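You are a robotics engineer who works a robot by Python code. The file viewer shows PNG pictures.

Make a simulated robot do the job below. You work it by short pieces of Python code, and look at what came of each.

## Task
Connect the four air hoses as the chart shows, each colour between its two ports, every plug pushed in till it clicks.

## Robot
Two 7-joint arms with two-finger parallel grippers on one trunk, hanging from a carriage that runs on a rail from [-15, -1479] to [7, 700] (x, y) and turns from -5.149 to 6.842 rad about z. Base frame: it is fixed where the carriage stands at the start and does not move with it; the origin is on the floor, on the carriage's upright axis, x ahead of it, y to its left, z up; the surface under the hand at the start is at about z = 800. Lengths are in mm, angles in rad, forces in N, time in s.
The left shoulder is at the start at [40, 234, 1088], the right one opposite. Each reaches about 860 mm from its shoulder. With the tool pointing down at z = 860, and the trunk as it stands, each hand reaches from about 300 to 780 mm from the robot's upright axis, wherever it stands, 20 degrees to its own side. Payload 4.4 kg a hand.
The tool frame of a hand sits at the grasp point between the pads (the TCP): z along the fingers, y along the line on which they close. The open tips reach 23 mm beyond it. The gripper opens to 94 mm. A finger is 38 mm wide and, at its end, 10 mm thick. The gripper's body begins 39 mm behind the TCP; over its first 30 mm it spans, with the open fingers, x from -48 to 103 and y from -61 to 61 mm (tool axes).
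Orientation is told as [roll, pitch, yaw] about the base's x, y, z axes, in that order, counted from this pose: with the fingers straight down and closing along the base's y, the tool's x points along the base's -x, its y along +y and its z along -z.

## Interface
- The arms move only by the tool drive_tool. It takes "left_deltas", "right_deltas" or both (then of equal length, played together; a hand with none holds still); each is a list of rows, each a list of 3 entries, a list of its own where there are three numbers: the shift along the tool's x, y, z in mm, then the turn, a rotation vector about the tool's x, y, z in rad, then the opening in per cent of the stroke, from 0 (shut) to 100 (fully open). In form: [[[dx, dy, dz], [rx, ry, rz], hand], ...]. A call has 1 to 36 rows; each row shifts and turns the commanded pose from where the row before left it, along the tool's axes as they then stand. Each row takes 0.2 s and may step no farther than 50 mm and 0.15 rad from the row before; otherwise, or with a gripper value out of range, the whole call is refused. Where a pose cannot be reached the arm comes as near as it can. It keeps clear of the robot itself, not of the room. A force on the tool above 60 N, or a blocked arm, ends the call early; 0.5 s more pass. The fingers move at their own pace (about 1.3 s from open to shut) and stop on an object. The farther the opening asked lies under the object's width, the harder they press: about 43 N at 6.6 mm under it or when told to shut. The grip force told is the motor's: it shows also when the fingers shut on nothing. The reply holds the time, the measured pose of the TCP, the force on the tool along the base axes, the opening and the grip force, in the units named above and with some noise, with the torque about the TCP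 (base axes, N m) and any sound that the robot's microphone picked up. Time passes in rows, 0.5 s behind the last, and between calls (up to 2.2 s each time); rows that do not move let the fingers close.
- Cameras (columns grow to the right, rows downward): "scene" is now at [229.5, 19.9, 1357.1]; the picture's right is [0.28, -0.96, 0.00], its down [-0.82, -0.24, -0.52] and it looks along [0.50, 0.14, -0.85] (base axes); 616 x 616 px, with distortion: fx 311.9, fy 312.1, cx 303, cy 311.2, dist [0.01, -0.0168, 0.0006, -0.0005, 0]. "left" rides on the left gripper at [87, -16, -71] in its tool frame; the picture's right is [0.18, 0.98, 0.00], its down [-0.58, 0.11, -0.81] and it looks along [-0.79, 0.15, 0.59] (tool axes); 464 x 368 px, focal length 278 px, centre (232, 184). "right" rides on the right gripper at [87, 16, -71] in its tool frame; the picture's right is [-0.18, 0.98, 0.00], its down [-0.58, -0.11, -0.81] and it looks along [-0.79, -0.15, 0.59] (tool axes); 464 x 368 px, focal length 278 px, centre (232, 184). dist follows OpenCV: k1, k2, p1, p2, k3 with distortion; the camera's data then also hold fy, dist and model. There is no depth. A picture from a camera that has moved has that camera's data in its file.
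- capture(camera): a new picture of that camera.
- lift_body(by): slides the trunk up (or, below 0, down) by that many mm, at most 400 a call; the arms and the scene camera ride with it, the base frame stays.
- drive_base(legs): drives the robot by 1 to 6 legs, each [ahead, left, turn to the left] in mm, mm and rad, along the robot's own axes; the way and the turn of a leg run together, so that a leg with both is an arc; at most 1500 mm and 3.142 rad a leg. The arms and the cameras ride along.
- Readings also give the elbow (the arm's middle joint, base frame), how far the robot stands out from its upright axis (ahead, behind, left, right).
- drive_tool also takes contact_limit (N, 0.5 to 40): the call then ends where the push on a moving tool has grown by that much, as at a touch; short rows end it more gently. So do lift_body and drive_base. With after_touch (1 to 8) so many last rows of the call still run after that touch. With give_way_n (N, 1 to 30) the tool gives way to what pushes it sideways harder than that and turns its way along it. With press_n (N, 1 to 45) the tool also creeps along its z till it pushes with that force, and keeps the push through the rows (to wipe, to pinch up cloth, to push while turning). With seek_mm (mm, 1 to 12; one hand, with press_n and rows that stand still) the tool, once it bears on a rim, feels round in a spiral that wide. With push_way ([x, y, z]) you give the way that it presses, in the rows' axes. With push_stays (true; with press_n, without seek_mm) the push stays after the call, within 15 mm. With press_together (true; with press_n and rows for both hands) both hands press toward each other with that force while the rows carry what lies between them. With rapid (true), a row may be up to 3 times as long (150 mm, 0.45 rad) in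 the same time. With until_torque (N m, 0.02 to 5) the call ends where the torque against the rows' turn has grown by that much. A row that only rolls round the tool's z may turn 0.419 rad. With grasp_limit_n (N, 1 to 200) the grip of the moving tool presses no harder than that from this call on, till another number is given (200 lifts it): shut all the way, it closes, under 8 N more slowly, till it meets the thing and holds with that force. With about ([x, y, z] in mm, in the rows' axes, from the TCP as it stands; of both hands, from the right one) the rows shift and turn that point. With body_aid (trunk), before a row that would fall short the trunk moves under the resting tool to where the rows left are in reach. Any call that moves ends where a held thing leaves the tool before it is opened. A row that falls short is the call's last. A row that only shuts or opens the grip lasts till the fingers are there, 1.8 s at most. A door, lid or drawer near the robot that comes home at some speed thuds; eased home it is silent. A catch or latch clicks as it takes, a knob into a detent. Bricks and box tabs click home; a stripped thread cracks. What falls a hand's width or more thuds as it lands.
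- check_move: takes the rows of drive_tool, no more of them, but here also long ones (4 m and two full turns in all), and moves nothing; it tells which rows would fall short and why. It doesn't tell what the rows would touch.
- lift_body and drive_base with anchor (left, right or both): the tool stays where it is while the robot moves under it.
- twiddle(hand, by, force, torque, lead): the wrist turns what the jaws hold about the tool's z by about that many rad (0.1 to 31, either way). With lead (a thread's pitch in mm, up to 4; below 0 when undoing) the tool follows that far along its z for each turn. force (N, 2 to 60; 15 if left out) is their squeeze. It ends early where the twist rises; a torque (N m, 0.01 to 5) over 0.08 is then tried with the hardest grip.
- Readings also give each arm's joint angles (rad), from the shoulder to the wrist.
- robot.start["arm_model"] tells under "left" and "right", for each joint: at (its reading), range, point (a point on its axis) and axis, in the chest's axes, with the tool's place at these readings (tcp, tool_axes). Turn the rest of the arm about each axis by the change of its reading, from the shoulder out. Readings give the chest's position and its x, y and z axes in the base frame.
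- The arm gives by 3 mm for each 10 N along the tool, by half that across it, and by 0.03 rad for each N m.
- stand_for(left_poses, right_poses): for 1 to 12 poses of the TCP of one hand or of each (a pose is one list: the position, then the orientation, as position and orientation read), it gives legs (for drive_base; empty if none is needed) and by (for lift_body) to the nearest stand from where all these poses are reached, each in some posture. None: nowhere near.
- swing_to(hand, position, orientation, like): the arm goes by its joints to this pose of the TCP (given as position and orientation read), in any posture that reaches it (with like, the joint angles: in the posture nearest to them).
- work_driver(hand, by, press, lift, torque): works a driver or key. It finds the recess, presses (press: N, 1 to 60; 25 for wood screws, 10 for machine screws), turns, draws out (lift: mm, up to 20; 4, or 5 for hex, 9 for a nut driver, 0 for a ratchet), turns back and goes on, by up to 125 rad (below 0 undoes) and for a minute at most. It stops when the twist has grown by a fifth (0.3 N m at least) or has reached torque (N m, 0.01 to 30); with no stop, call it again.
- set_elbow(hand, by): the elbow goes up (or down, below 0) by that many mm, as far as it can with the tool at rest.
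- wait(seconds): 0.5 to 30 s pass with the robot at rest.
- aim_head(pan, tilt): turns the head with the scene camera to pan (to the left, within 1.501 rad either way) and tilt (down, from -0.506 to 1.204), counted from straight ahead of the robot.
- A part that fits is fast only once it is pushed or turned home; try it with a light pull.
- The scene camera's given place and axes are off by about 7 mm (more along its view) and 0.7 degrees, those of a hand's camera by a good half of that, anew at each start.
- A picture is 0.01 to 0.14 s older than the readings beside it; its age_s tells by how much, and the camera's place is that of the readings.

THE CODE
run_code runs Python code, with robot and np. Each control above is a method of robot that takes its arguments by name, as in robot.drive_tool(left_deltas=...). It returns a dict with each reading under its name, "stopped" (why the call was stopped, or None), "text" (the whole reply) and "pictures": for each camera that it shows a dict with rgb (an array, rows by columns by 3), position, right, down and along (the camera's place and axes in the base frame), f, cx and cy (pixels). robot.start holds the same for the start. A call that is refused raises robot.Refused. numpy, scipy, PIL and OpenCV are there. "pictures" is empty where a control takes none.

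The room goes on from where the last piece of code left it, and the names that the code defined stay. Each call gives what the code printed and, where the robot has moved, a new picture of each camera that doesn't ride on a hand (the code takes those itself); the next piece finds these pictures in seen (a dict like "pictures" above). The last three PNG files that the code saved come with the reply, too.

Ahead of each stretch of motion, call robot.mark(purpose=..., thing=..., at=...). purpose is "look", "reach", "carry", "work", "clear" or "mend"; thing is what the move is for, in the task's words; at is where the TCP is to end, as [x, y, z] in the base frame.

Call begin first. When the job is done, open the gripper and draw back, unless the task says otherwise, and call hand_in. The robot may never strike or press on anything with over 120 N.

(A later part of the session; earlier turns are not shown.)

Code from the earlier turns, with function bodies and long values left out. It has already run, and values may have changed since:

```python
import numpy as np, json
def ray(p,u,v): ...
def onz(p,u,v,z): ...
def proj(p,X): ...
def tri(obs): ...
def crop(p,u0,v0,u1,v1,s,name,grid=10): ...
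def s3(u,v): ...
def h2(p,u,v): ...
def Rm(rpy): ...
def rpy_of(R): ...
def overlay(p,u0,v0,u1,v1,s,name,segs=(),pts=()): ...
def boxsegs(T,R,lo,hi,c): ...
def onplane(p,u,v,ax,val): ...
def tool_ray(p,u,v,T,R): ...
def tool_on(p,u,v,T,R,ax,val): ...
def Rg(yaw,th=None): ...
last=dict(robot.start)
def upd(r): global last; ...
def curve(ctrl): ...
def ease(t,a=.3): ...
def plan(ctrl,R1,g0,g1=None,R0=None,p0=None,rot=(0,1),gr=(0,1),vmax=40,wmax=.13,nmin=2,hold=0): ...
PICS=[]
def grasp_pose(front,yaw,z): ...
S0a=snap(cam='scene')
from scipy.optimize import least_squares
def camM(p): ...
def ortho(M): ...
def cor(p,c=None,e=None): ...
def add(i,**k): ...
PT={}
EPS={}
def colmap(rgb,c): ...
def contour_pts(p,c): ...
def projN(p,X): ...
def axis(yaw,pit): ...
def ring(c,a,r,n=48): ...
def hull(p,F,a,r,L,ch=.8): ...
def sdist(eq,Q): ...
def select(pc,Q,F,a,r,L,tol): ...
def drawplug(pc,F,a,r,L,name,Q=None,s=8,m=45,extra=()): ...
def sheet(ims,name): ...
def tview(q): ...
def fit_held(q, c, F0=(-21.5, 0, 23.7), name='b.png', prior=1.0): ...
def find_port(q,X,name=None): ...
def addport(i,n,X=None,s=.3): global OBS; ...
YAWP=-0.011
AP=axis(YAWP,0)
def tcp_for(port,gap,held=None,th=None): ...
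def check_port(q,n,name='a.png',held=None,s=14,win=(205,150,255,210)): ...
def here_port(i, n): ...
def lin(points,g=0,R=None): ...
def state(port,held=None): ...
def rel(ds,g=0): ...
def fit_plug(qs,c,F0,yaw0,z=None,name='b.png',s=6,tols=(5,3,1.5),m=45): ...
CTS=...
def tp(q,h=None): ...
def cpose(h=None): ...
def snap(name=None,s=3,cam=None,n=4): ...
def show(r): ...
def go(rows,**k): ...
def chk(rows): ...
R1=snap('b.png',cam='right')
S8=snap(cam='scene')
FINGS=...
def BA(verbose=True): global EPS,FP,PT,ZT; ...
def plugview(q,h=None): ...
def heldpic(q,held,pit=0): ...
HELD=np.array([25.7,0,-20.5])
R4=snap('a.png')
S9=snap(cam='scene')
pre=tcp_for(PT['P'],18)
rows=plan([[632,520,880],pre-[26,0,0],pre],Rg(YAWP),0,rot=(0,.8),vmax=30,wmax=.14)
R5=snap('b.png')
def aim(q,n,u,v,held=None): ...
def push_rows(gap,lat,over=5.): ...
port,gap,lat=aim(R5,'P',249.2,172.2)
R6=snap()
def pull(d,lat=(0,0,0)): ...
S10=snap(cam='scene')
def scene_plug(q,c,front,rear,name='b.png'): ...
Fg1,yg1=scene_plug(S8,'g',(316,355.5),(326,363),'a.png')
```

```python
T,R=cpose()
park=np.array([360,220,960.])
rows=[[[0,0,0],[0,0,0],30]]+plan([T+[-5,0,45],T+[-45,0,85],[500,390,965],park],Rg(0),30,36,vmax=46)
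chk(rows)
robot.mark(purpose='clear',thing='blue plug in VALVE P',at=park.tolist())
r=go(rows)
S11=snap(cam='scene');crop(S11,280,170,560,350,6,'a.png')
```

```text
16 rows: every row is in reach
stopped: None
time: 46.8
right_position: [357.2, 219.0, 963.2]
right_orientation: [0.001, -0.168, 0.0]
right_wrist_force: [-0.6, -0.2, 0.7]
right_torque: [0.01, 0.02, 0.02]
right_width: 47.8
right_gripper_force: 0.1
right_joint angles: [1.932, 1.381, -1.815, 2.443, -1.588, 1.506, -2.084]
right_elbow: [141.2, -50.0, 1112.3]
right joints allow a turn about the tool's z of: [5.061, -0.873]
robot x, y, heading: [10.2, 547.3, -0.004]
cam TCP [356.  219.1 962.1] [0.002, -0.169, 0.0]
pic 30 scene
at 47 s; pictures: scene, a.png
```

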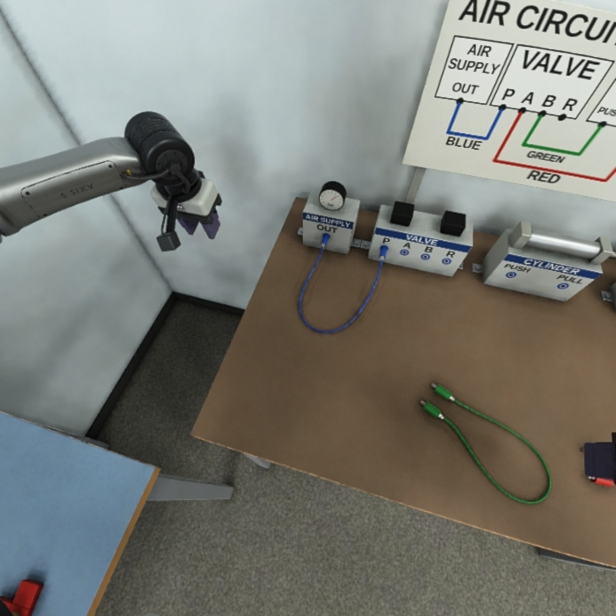

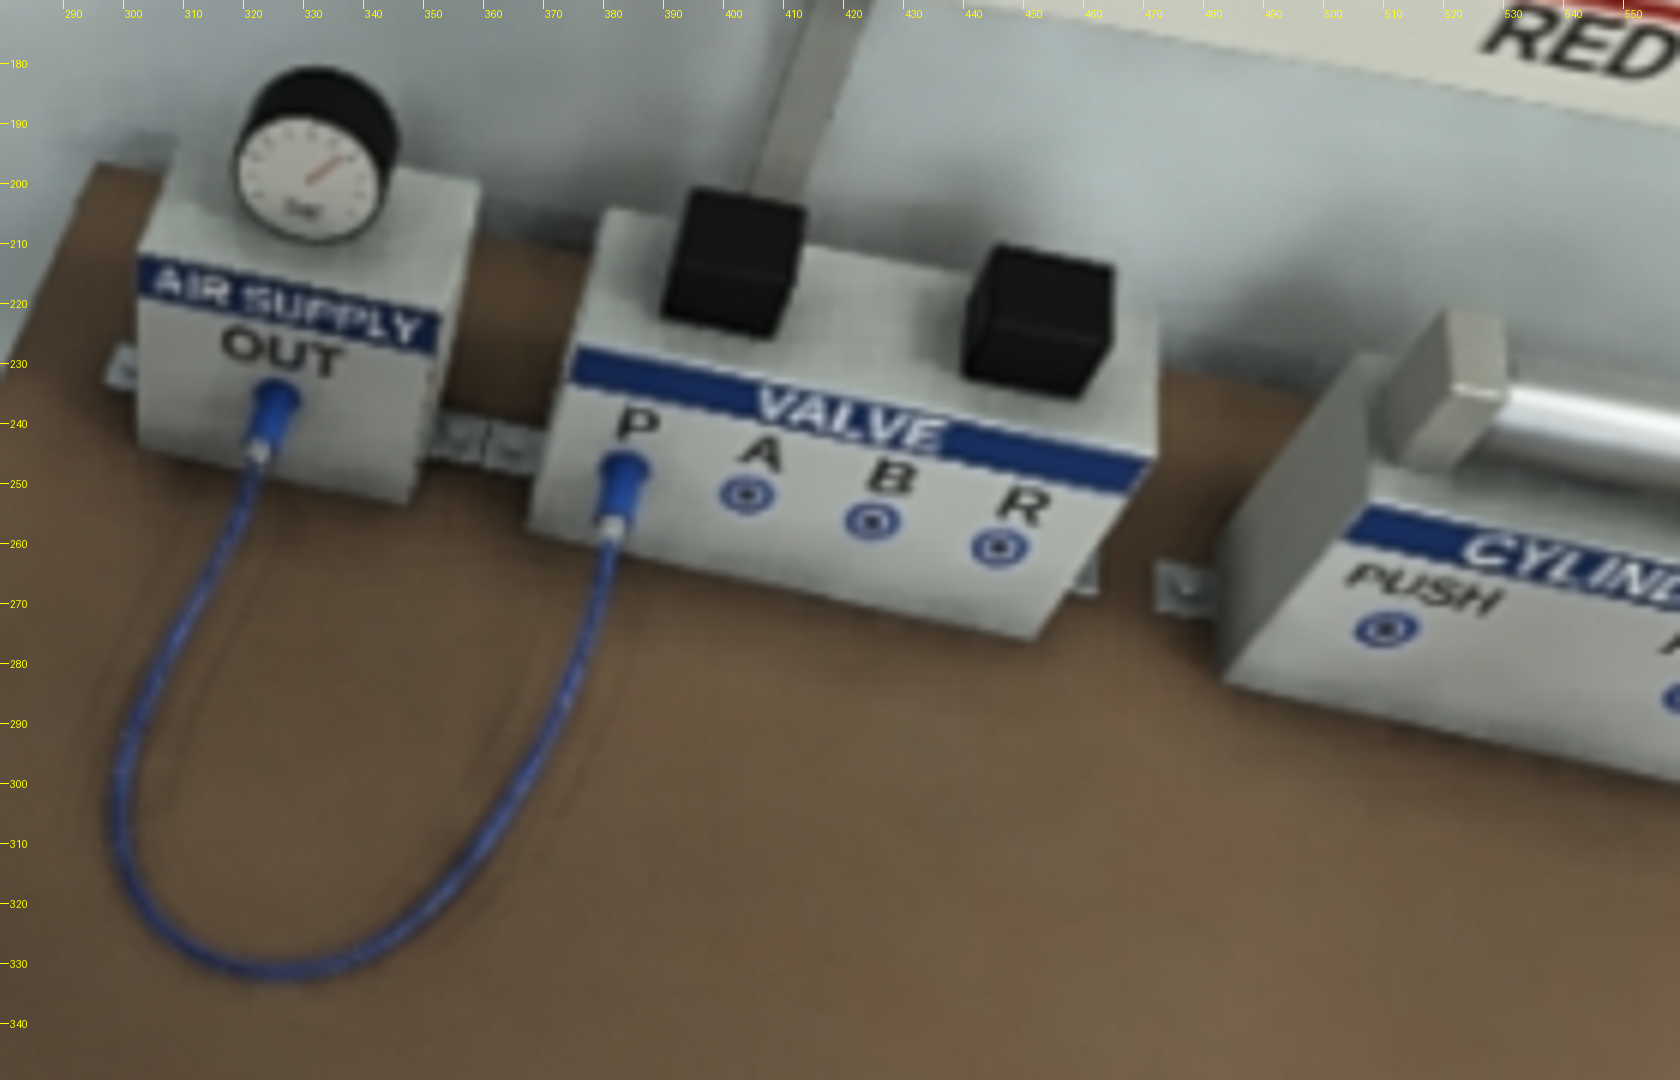

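```python
crop(R1,195,0,345,100,9,'a.png',5)
crop(S8,380,190,500,280,11,'b.png',5)
S9c=cor(S10);T,R=tp(R6)
Rq=PICS[22];T,R=tp(Rq)
Sx=S9
T,R=tp(R4);segs=boxsegs(T,R,(-48,-22,-85),(-28,22,-56),(255,0,0))
overlay(cor(S9),330,190,470,300,9,'c.png',segs)
```

```text
at 47 s; pictures: a.png, b.png, c.png
```

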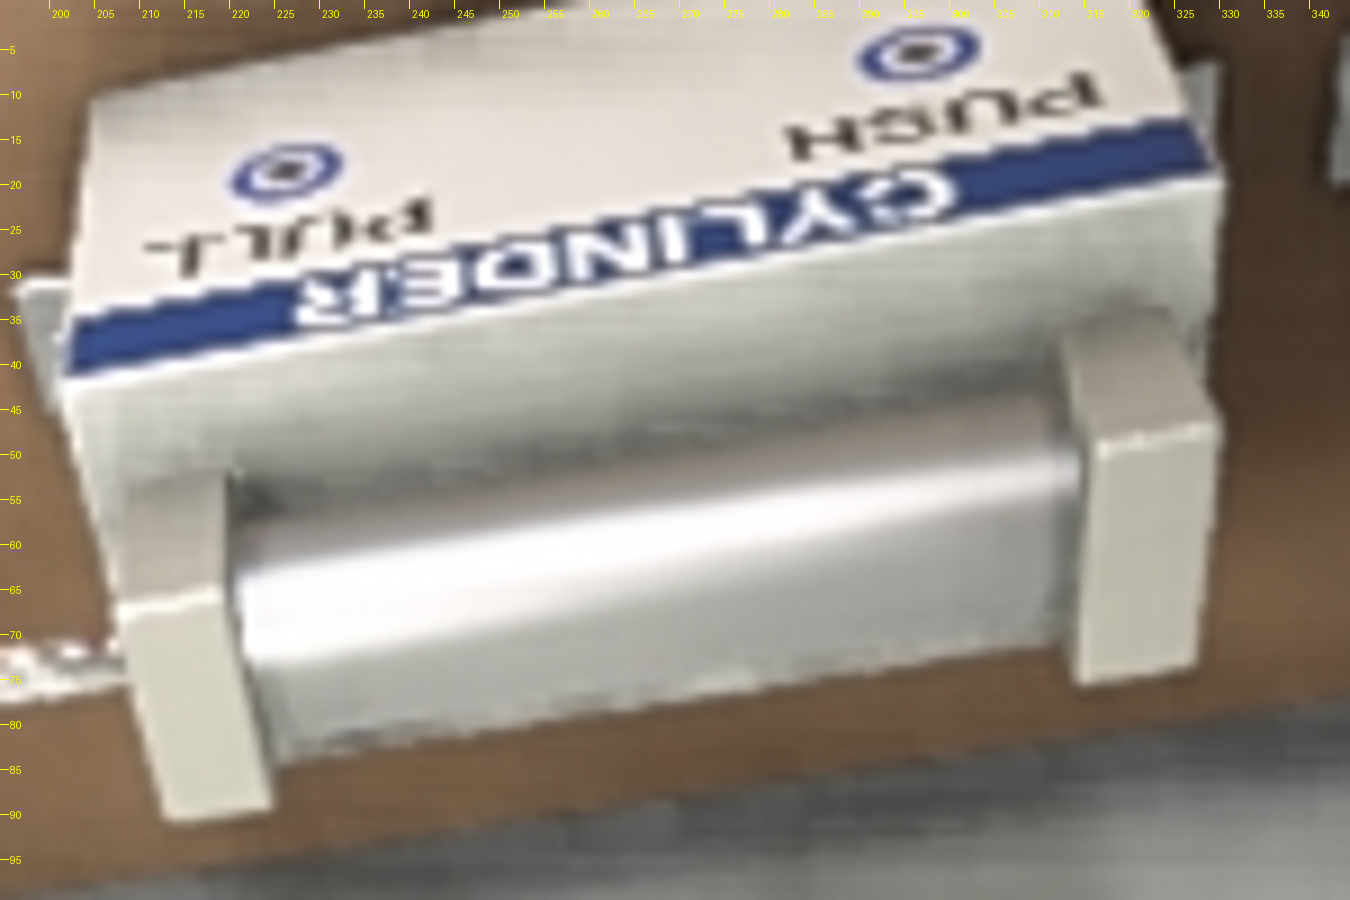

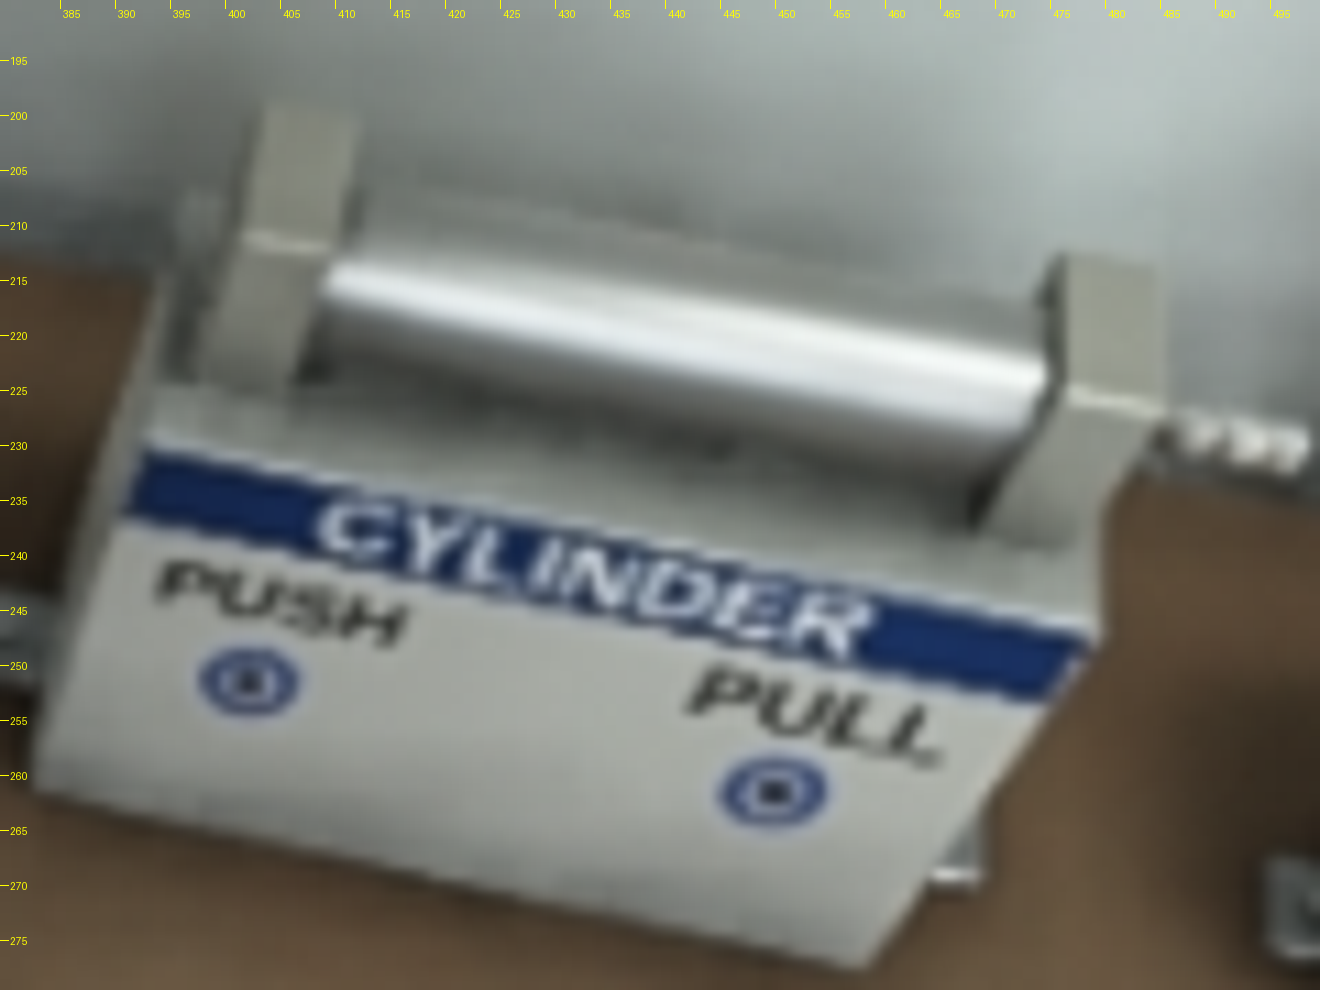

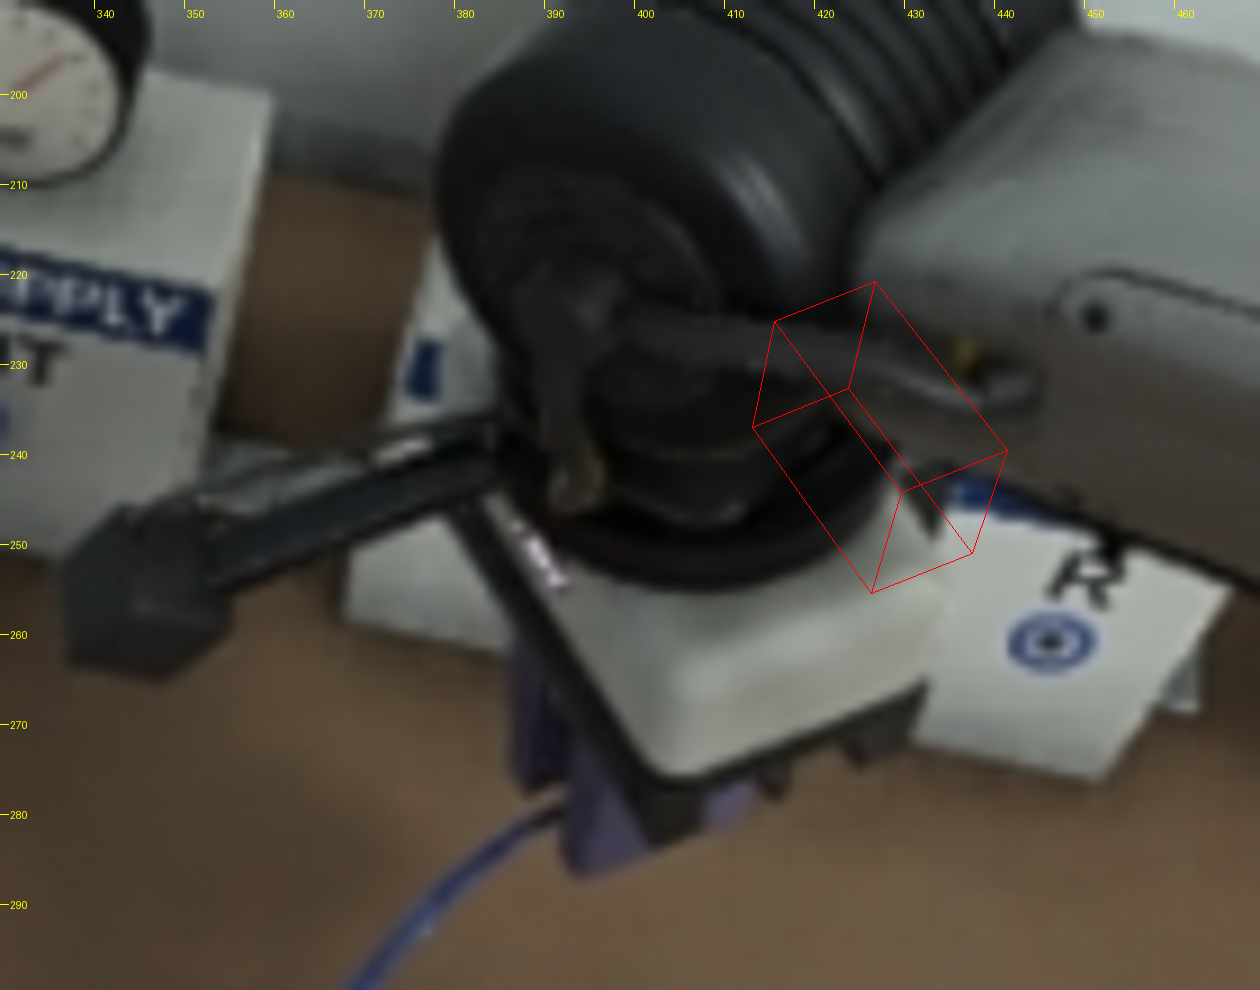

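```python
a,b=cor(R1),cor(S8)
for n,p,q_ in[('blk PULL front top inner',(219.3,65),(476.3,225.5)),('blk PULL front top outer',(207.5,67),(484.7,227.3)),('blk PUSH front top inner',(316.5,49.5),(409.5,212.3)),('blk PUSH outer',(330,47),(401.3,211)),('top front R',(201.5,42),(479.7,246)),('top front L',(330.3,19.5),(392.7,229.3))]:
    print(n,tri([(a,*p),(b,*q_)]))
s=cor(S0a)
print('cabinet floor front',onz(s,535,503,0),onz(s,616,525,0),'edge',onplane(s,533,475,0,460),onplane(s,615,467,0,460),onplane(s,615,255,0,941))
```

```text
blk PULL front top inner (array([739.1, 151. , 933.1]), [0.2, 0.2])
blk PULL front top outer (array([739.8, 134.9, 931.9]), [0.1, 0.1])
blk PUSH front top inner (array([741.4, 275.9, 933.2]), [0.2, 0.2])
blk PUSH outer (array([740.8, 291.9, 933.6]), [0.5, 0.5])
top front R (array([720.3, 130.5, 902.6]), [0.2, 0.2])
top front L (array([724.3, 298. , 899. ]), [0.4, 0.4])
cabinet floor front [ 437.3 -816.7    0. ] [  436.2 -1111.      0. ] edge [ 460.  -615.6  326.2] [ 460.  -626.9  601.6] [ 941.  -599.5  759.4]
at 47 s; pictures: none, as the robot has not moved
```

```python
H='left'
pg,Rr=grasp_pose(Fg1,yg1,827.4);hov=pg+[0,0,55]
robot.mark(purpose='reach',thing='green hose, first plug',at=pg.tolist())
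r=upd(robot.drive_base(legs=[[-3,-405,0]]));show(r)
La=snap();Sa=snap(cam='scene');ia=len(PICS)-2
rows=plan([hov+[25,15,40],hov],Rr,33,33,rot=(0,.95),wmax=.14)
chk(rows)
r=go(rows);print(hov)
Lh=snap('a.png')
Fg1,yg1=fit_plug([Lh],'g',Fg1,yg1,s=9)
crop(La,0,0,464,250,3,'c.png',20)
```

```text
stopped: None
time: 49.8
left_position: [607.2, 464.9, 935.0]
left_orientation: [-0.001, -0.168, 0.001]
left_wrist_force: [-0.2, 0.0, -0.3]
left_torque: [0.01, 0.0, -0.01]
left_width: 32.9
left_gripper_force: 0.1
left_joint angles: [1.688, 0.881, -1.719, 1.546, -1.6, 1.381, -2.468]
left_elbow: [302.8, 643.9, 1110.6]
robot x, y, heading: [1.3, 139.4, -0.002]
pic 31 left
pic 32 scene
12 rows: every row is in reach
stopped: None
time: 52.7
left_position: [447.2, 362.7, 881.9]
left_orientation: [0.001, -0.177, 1.132]
left_wrist_force: [0.8, -0.3, 0.2]
left_torque: [-0.01, -0.02, 0.0]
left_width: 31.0
left_gripper_force: 0.0
left_joint angles: [1.63, 0.855, -1.778, 2.129, -1.742, 1.546, -0.723]
left_elbow: [309.9, 636.4, 1091.4]
left joints allow a turn about the tool's z of: [2.269, -3.665]
robot x, y, heading: [1.3, 139.1, -0.002]
cam TCP [445.7 363.3 880.9] [0.003, -0.177, 1.13]
[446.4 362.7 882.4]
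pic 33 left
plug front [456.3 384.9 807.6] yaw deg 65.0 r 7.06 [148]
at 53 s; pictures: scene, a.png, b.png, c.png
```

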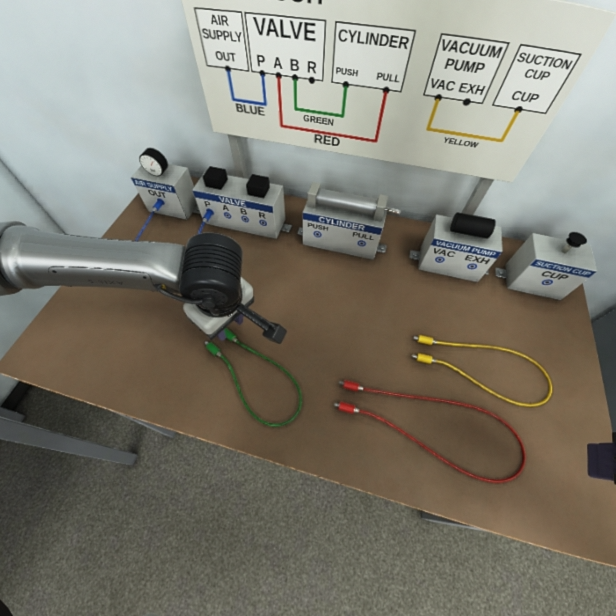

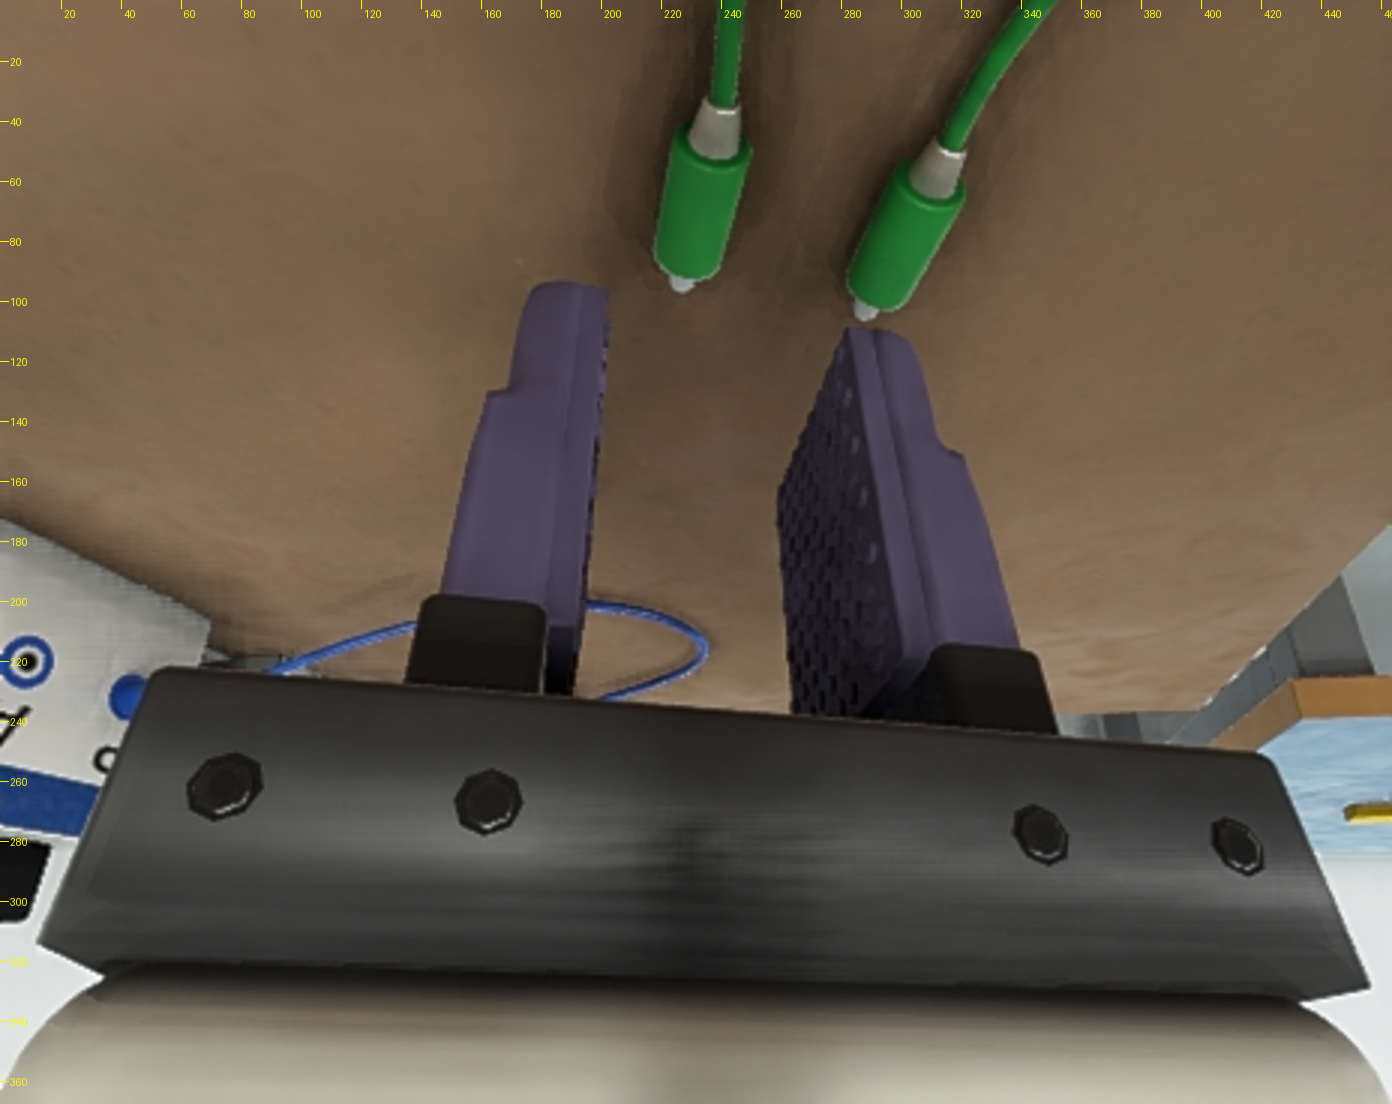

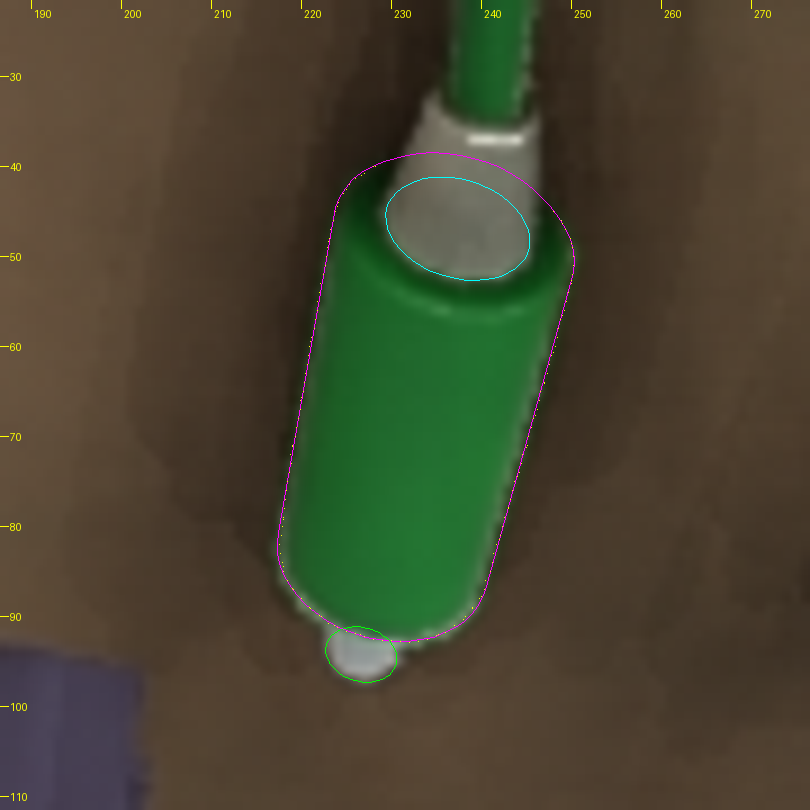

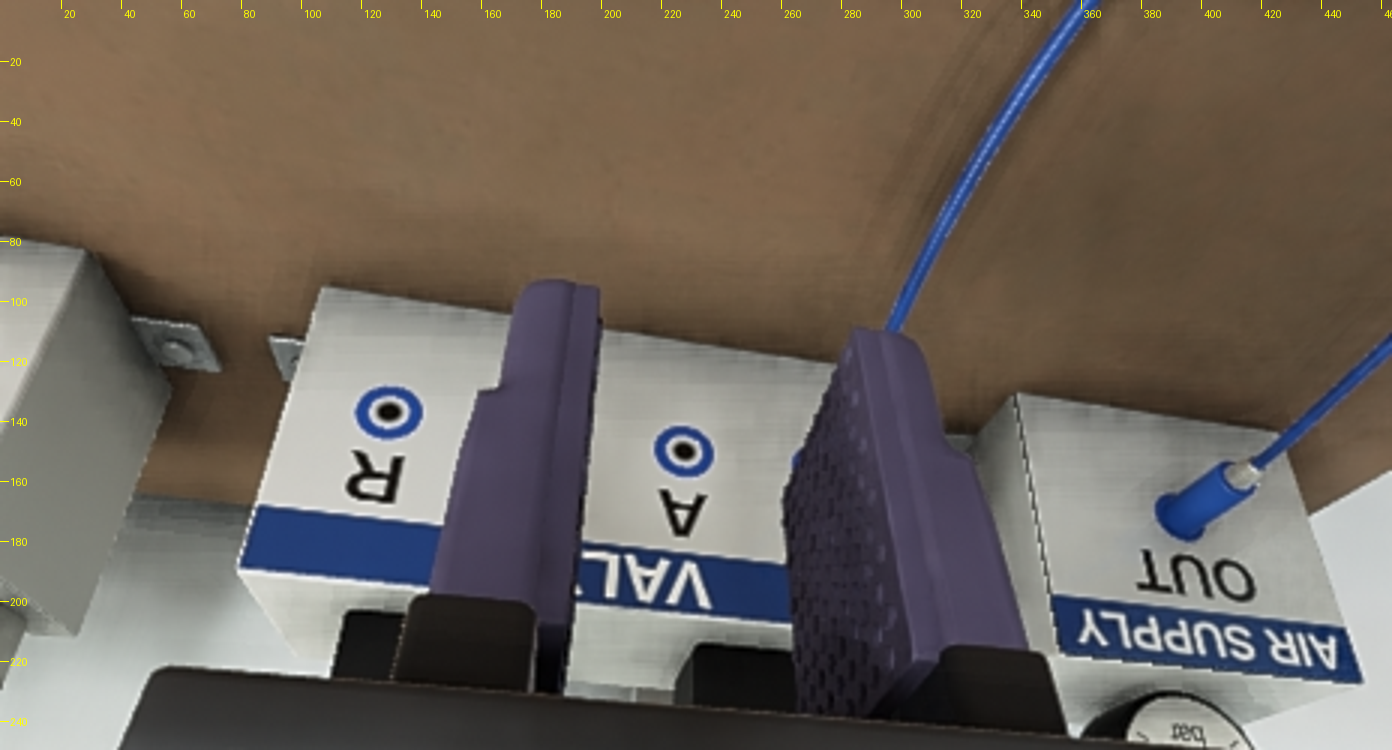

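```python
def descend(F,yaw,g=33):
    pg,R=grasp_pose(F,yaw,827.3)
    T,R0=cpose();T=T.copy();T[2]=(T[2]+last[H+'_position'][2])/2
    rows=plan([pg+[0,0,22],pg],R,g,g,p0=T,R0=R0,rot=(0,.6),vmax=16)+[[[0,0,0],[0,0,0],0]]
    r=go(rows);print('aim',pg)
    T,R=cpose();T=(T+last[H+'_position'])/2;hd=Rg(0)@R.T@(F-T);print('held by geometry',hd)
    q=snap();sheet([heldpic(q,[hd[0],0,hd[2]]),crop(q,130,60,330,240,4,None,20)],'b.png')
    return q,hd
q,hd=descend(Fg1,yg1)
```

```text
stopped: None
time: 54.8
left_position: [446.8, 360.2, 827.3]
left_orientation: [-0.005, -0.173, 1.141]
left_wrist_force: [1.8, 0.8, 0.1]
left_torque: [0.02, -0.02, 0.01]
left_width: 12.3
left_gripper_force: 42.7
left_joint angles: [1.545, 0.834, -1.84, 2.098, -1.852, 1.459, -0.691]
left_elbow: [316.7, 633.8, 1068.3]
left joints allow a turn about the tool's z of: [2.269, -3.84]
robot x, y, heading: [1.3, 139.1, -0.002]
cam TCP [446.2 361.2 827.9] [-0.004, -0.173, 1.142]
aim [445.5 361.6 827.3]
held by geometry [ 26.2   1.3 -20. ]
pic 34 left
at 55 s; pictures: scene, b.png
```

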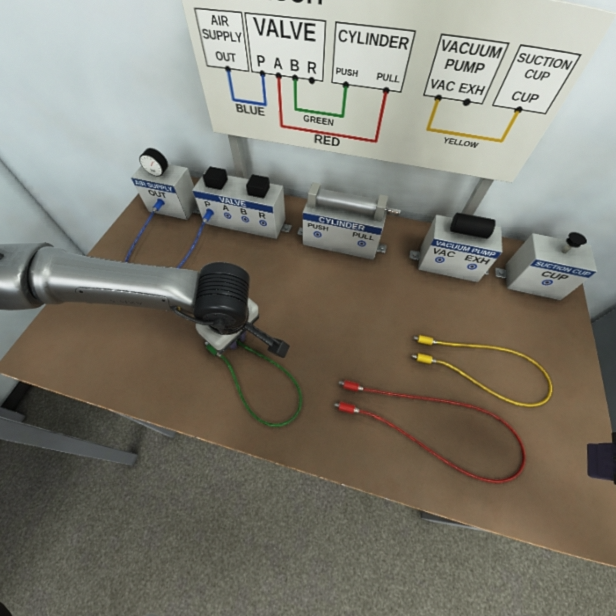

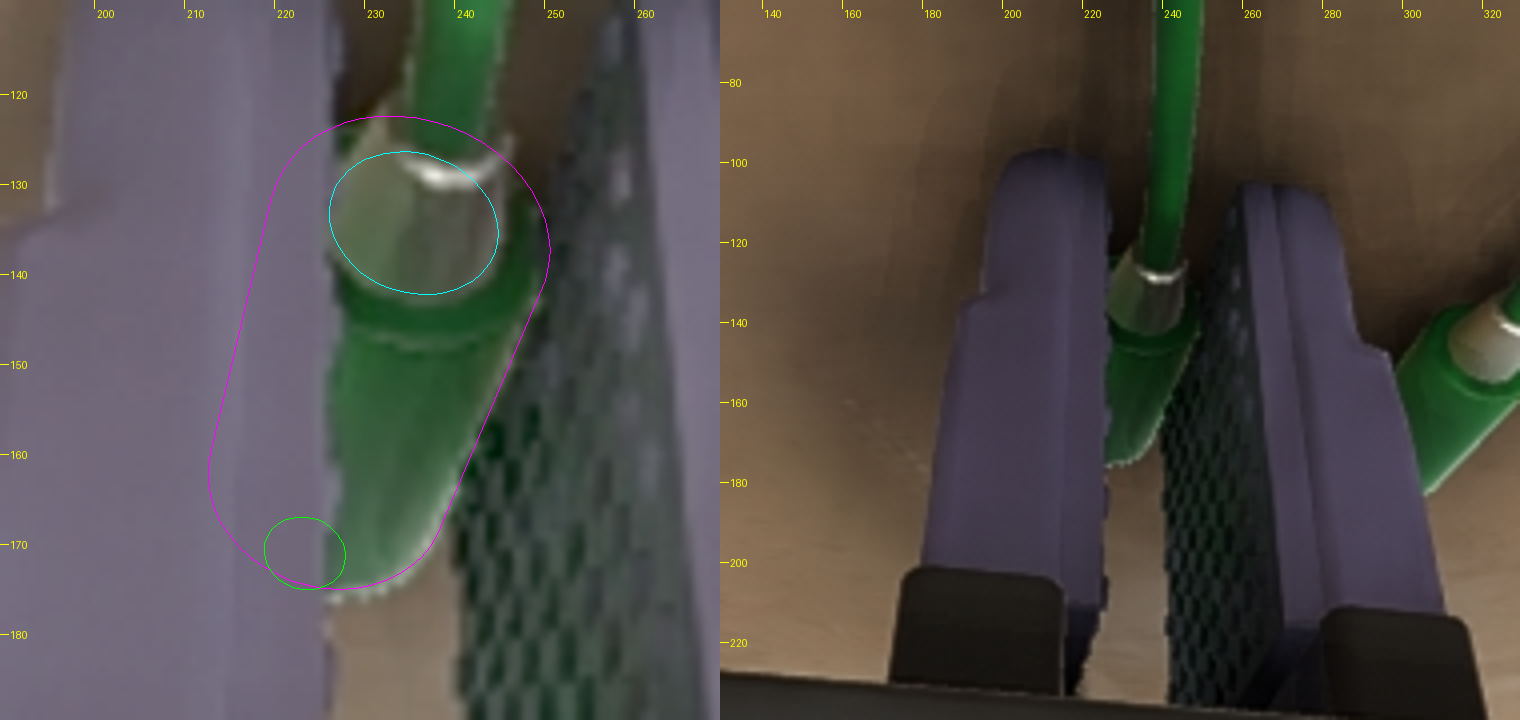

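```python
HELD=np.array([26.2,0,-19.8])
T,R=cpose();pre=tcp_for(PT['PUSH'],18)
rows=plan([T+[4,4,55],[540,290,895],pre+[-55,0,6],pre],Rg(YAWP),0,rot=(.08,.85),vmax=38,wmax=.14)
chk(rows)
robot.mark(purpose='carry',thing='green hose, first plug, to CYLINDER PUSH',at=tcp_for(PT['PUSH'],0).tolist())
r=go(rows);print(pre)
Lp=snap('b.png');check_port(Lp,'PUSH')
```

```text
15 rows: every row is in reach
stopped: None
time: 58.1
left_position: [678.9, 262.4, 866.5]
left_orientation: [-0.003, -0.173, -0.017]
left_wrist_force: [0.1, 0.0, -0.7]
left_torque: [-0.02, 0.02, -0.03]
left_width: 12.2
left_gripper_force: 43.2
left_joint angles: [1.557, 0.353, -1.724, 1.154, -1.642, 1.299, -2.332]
left_elbow: [404.6, 477.1, 1072.8]
left joints allow a turn about the tool's z of: [0.698, -5.411]
robot x, y, heading: [1.3, 139.1, -0.002]
cam TCP [679.9 264.1 866.4] [-0.002, -0.174, -0.016]
[678.9 264.1 864.6]
pic 35 left
gap 17.1 port minus axis [ 0.   0.3 -1.8]
at 58 s; pictures: scene, b.png, a.png
```

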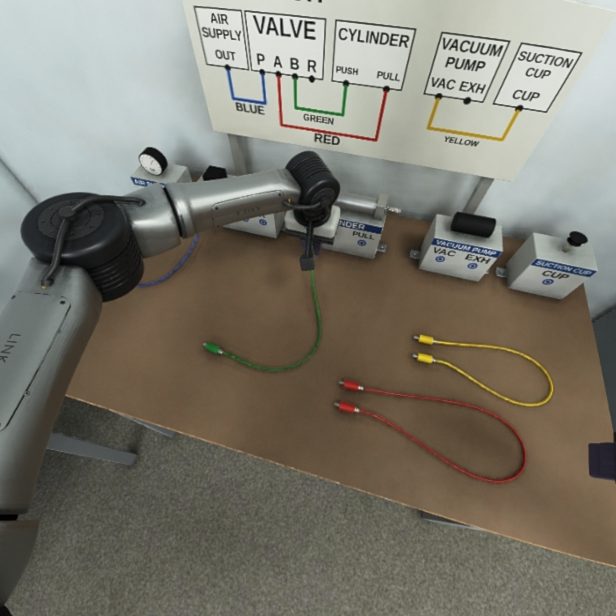

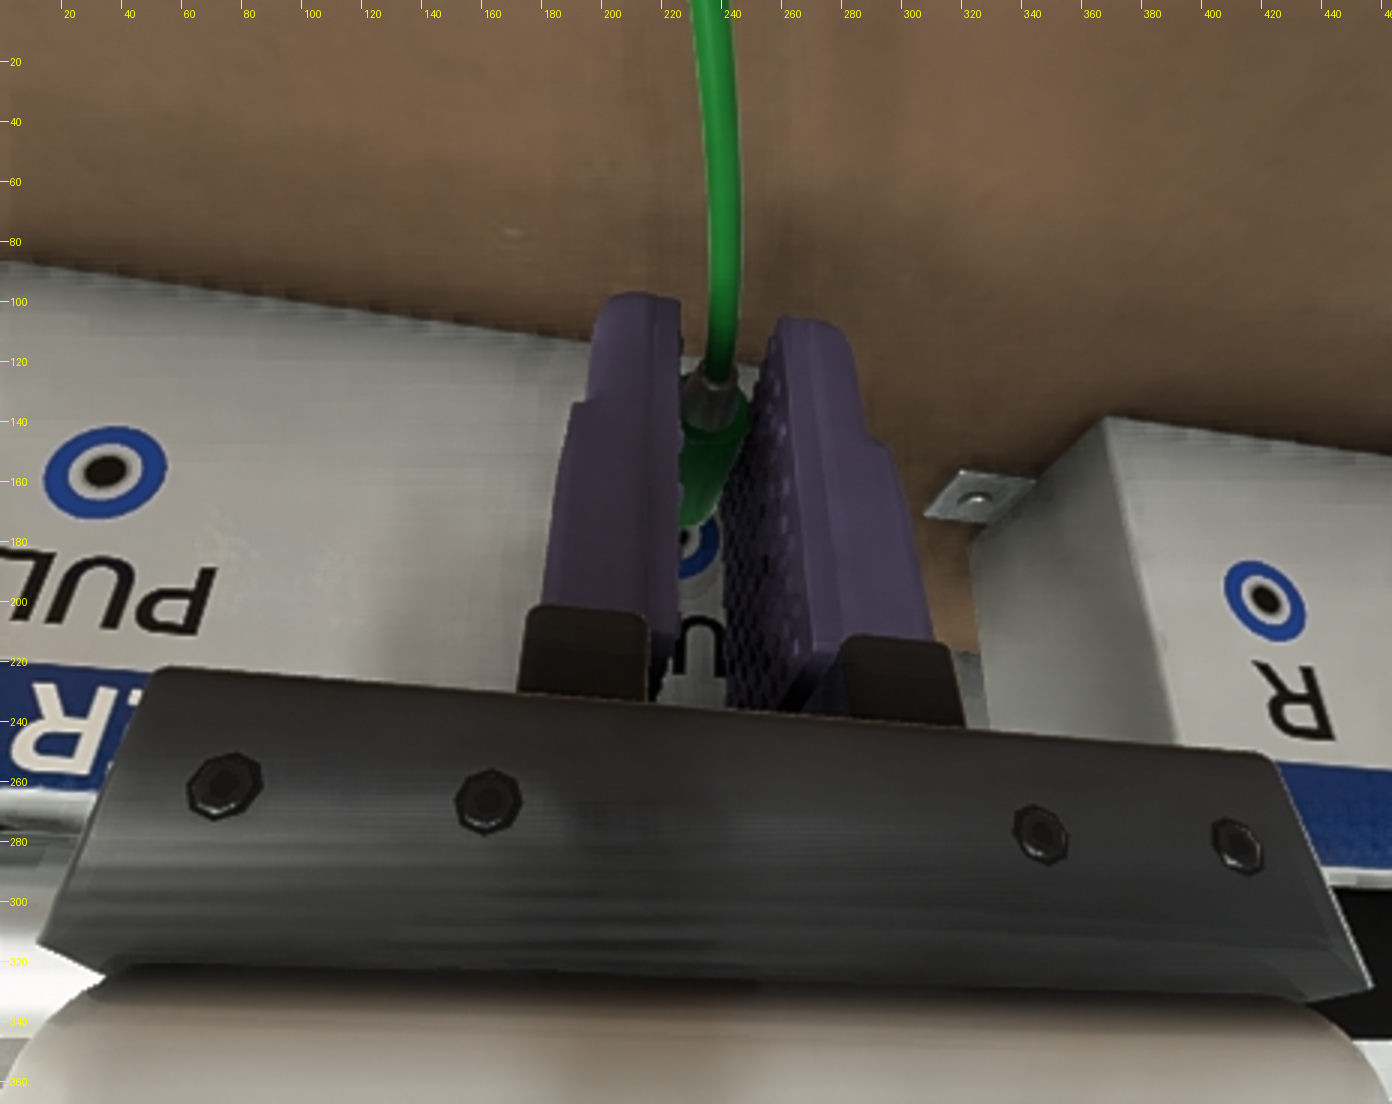

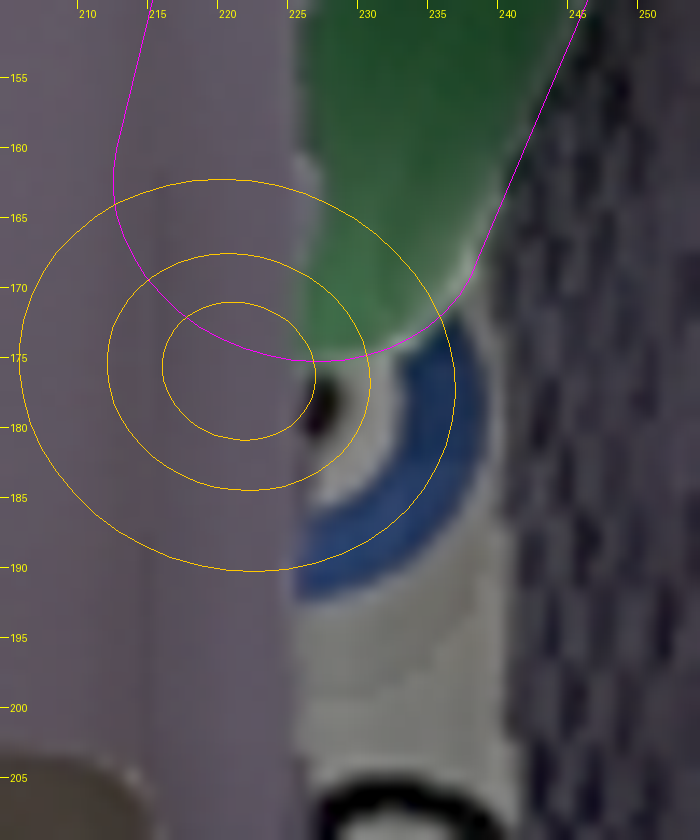

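```python
def ring_fit(q,n,uv0,ur,vmin):
    pc=cor(q);a=q['rgb'].astype(float)+3;m=(a[...,2]-a[...,0])/a.sum(2)-.14;pts=[]
    i,j=np.nonzero(m[:,:-1]*m[:,1:]<0);pts+=list(np.c_[j+m[i,j]/(m[i,j]-m[i,j+1]),i])
    i,j=np.nonzero(m[:-1]*m[1:]<0);pts+=list(np.c_[j,i+m[i,j]/(m[i,j]-m[i+1,j])])
    Q=np.array(pts);Q=Q[(Q[:,0]>ur[0])&(Q[:,0]<ur[1])&(Q[:,1]>vmin)&(Q[:,1]<vmin+30)]
    W=np.array([onplane(pc,u,v,0,PT[n][0])[1:] for u,v in Q]);c=onplane(pc,*uv0,0,PT[n][0])[1:]
    def f(c):
        d=np.linalg.norm(W-c,axis=1);return np.where(d>7.3,d-9.0,d-5.6)
    s=least_squares(f,c,loss='cauchy',f_scale=.25);uv=proj(pc,np.r_[PT[n][0],s.x]);print('ring at',uv.round(2).tolist(),len(Q),'mad %.2f'%np.median(np.abs(s.fun)));return uv
def aim2(i,n,uv):
    q=PICS[i];pc=cor(q,e=EPS.get(i));port=onplane(pc,*uv,0,PT[n][0])
    ct=cor(CTS[q['cam']]);R=camM(pc)@camM(ct).T;T=pc['position']-R@ct['position']
    F=T+R@Rg(0).T@HELD;d=port-F;gap=d@AP;lat=d-gap*AP
    print('port',port,'TCP',T,'gap %.1f'%gap,'lateral',lat);return port,gap,lat
uv=ring_fit(Lp,'PUSH',(223.9,178),(227,239.8),176.5)
add(35,PUSH=(*uv,.4));addport(35,'PULL');addport(35,'R');addport(31,'R');addport(31,'A');addport(27,'R');addport(27,'B');add(27,P=(249.2,172.2))
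for n in('A','B','R','PUSH','PULL','VAC','EXH','CUP'): addport(32,n)
BA(False)
port,gap,lat=aim2(35,'PUSH',uv);aim(Lp,'PUSH',*uv)
```

```text
ring at [223.8, 178.1] 44 mad 0.10
35 PULL [34.78, 156.84] pred [ 33.1 154.7] axes [29.3 40.9] [28.4 39.7]
35 R [421.26, 199.65] pred [419.7 197.7] axes [20.6 31.2] [20.3 30.5]
31 R [129.22, 137.04] pred [128.8 136.6] axes [17.4 22.1] [16.9 21.5]
31 A [227.56, 150.07] pred [226.4 149.6] axes [16.6 19.9] [16.  19.3]
27 R [45.24, 196.49] pred [ 46.  198.3] axes [20.5 31.2] [20.  30.4]
27 B [108.12, 189.0] pred [108.2 190.9] axes [23. 31.] [22.5 30.4]
32 A [226.96, 214.8] pred [227.  214.9] axes [5.9 9.2] [5.  8.2]
32 B [244.62, 218.54] pred [244.6 218.6] axes [6.3 9.6] [5.1 8.2]
32 R [262.56, 222.19] pred [262.5 222.3] axes [6.2 9.1] [5.3 8.1]
32 PUSH [316.92, 233.73] pred [317.1 233.6] axes [6.9 9.5] [5.7 8.1]
32 PULL [361.04, 242.84] pred [361.2 242.9] axes [7.  9.5] [5.9 8.3]
32 VAC [439.2, 259.11] pred [439.3 259.3] axes [ 7.1 10.5] [5.8 9.3]
32 EXH [471.4, 265.89] pred [471.6 266.1] axes [ 6.7 11.2] [5.7 9.8]
32 CUP [546.48, 281.72] pred [546.9 282. ] axes [ 6.5 12.6] [ 5.5 11.2]
cost 36.7 440 {'left': array([-1. , -1.9,  0.6, -4. ,  3.3,  1.8]), 'right': array([-4.3,  1.7,  0.7, -0.9,  7.5,  1.5]), 'scene': array([-2.4,  3.3, -3.6, -8. ,  3.5,  6. ])} k [  1.1  18.4  22.9 800.6 845. ]
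A [724.5 481.  845.1] [0.6 0.3 0.6]
B [724.2 436.9 845. ] [0.5 0.4 0.6]
CUP [ 718.  -216.3  844.9] [1.  0.8 0.6]
EXH [719.1 -69.  845. ] [0.8 0.6 0.6]
OUT [726.6 654.  844.8] [0.9 0.5 0.6]
P [724.9 524.9 845. ] [0.6 0.3 0.6]
PULL [721.6 163.8 845. ] [0.6 0.4 0.6]
PUSH [722.9 264.2 845. ] [0.6 0.4 0.6]
R [723.9 393.  844.9] [0.4 0.4 0.6]
VAC [719.9  -3.2 844.9] [0.7 0.6 0.6]
port [722.9 264.3 845. ] TCP [679.5 263.4 865.7] gap 17.2 lateral [ 0.   1.6 -0.8]
port [722.9 264.9 846.1] gap 16.9 lateral [ 0.   1.5 -0.6]
at 58 s; pictures: none, as the robot has not moved
```

```python
robot.mark(purpose='work',thing='push green plug into CYLINDER PUSH',at=tcp_for(port,0).tolist())
r=go(push_rows(gap,np.array([0,1.3,-.7])),contact_limit=28);state(port)
q=snap();check_port(q,'PUSH',win=(200,110,260,210),s=9)
```

```text
stopped: None
time: 60.9
left_position: [695.2, 264.1, 863.4]
left_orientation: [-0.003, -0.165, -0.015]
left_wrist_force: [-13.3, 0.9, 5.7]
left_torque: [-0.01, 0.09, 0.05]
left_width: 12.2
left_gripper_force: 42.9
left_joint angles: [1.548, 0.304, -1.714, 1.026, -1.623, 1.304, -2.41]
left_elbow: [407.5, 455.0, 1067.9]
left joints allow a turn about the tool's z of: [0.524, -5.411]
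robot x, y, heading: [1.3, 139.1, -0.002]
heard: snap
cam TCP [696.6 265.6 865.6] [-0.002, -0.166, -0.015]
TCP [696.6 265.6 865.6] rpy [-0.002, -0.166, -0.015] gap 0.3 lateral [-0.  -0.8 -0.5]
pic 36 left
gap 0.3 port minus axis [-0.  -1.  -0.6]
at 61 s; pictures: scene, a.png
```

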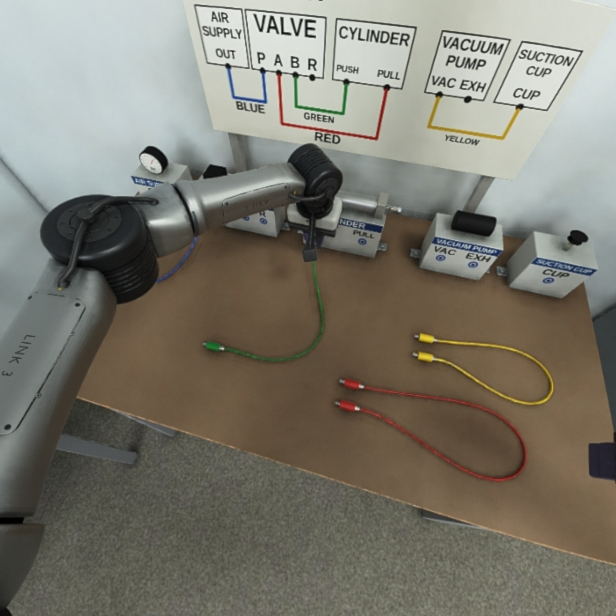

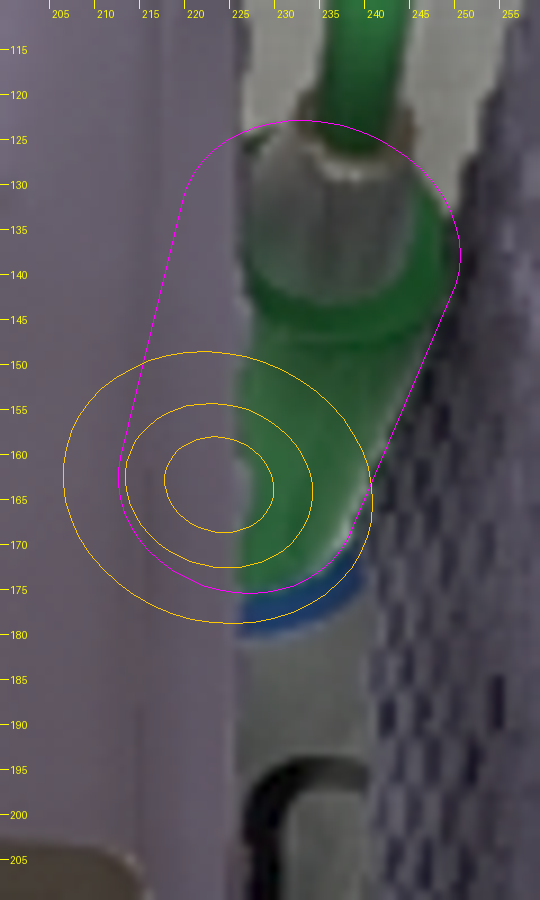

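```python
robot.mark(purpose='work',thing='light pull on green plug in CYLINDER PUSH',at=[695,264,865])
r=pull(7.5,(0,0,.3));state(port)
Sq=snap(cam='scene')
Fg2,yg2=scene_plug(Sq,'g',(206,345),(220,347),'a.png')
```

```text
stopped: None
time: 62.0
left_position: [694.9, 264.2, 863.0]
left_orientation: [-0.003, -0.179, -0.016]
left_wrist_force: [4.6, -0.6, -0.2]
left_mean force: [3.47, -0.27, 0.08]
left_torque: [-0.04, -0.09, -0.05]
left_width: 12.2
left_gripper_force: 43.1
left_joint angles: [1.548, 0.319, -1.717, 1.061, -1.635, 1.293, -2.388]
left_elbow: [405.5, 462.0, 1068.5]
left joints allow a turn about the tool's z of: [0.524, -5.411]
robot x, y, heading: [1.3, 139.1, -0.002]
cam TCP [696.  264.4 865.5] [-0.004, -0.179, -0.016]
TCP [696.  264.4 865.5] rpy [-0.004, -0.179, -0.016] gap 0.6 lateral [ 0.   0.4 -0.8]
pic 37 scene
plug front [416.9 404.  807.6] yaw deg 91.5 r 7.41 [42]
at 62 s; pictures: scene, a.png
```

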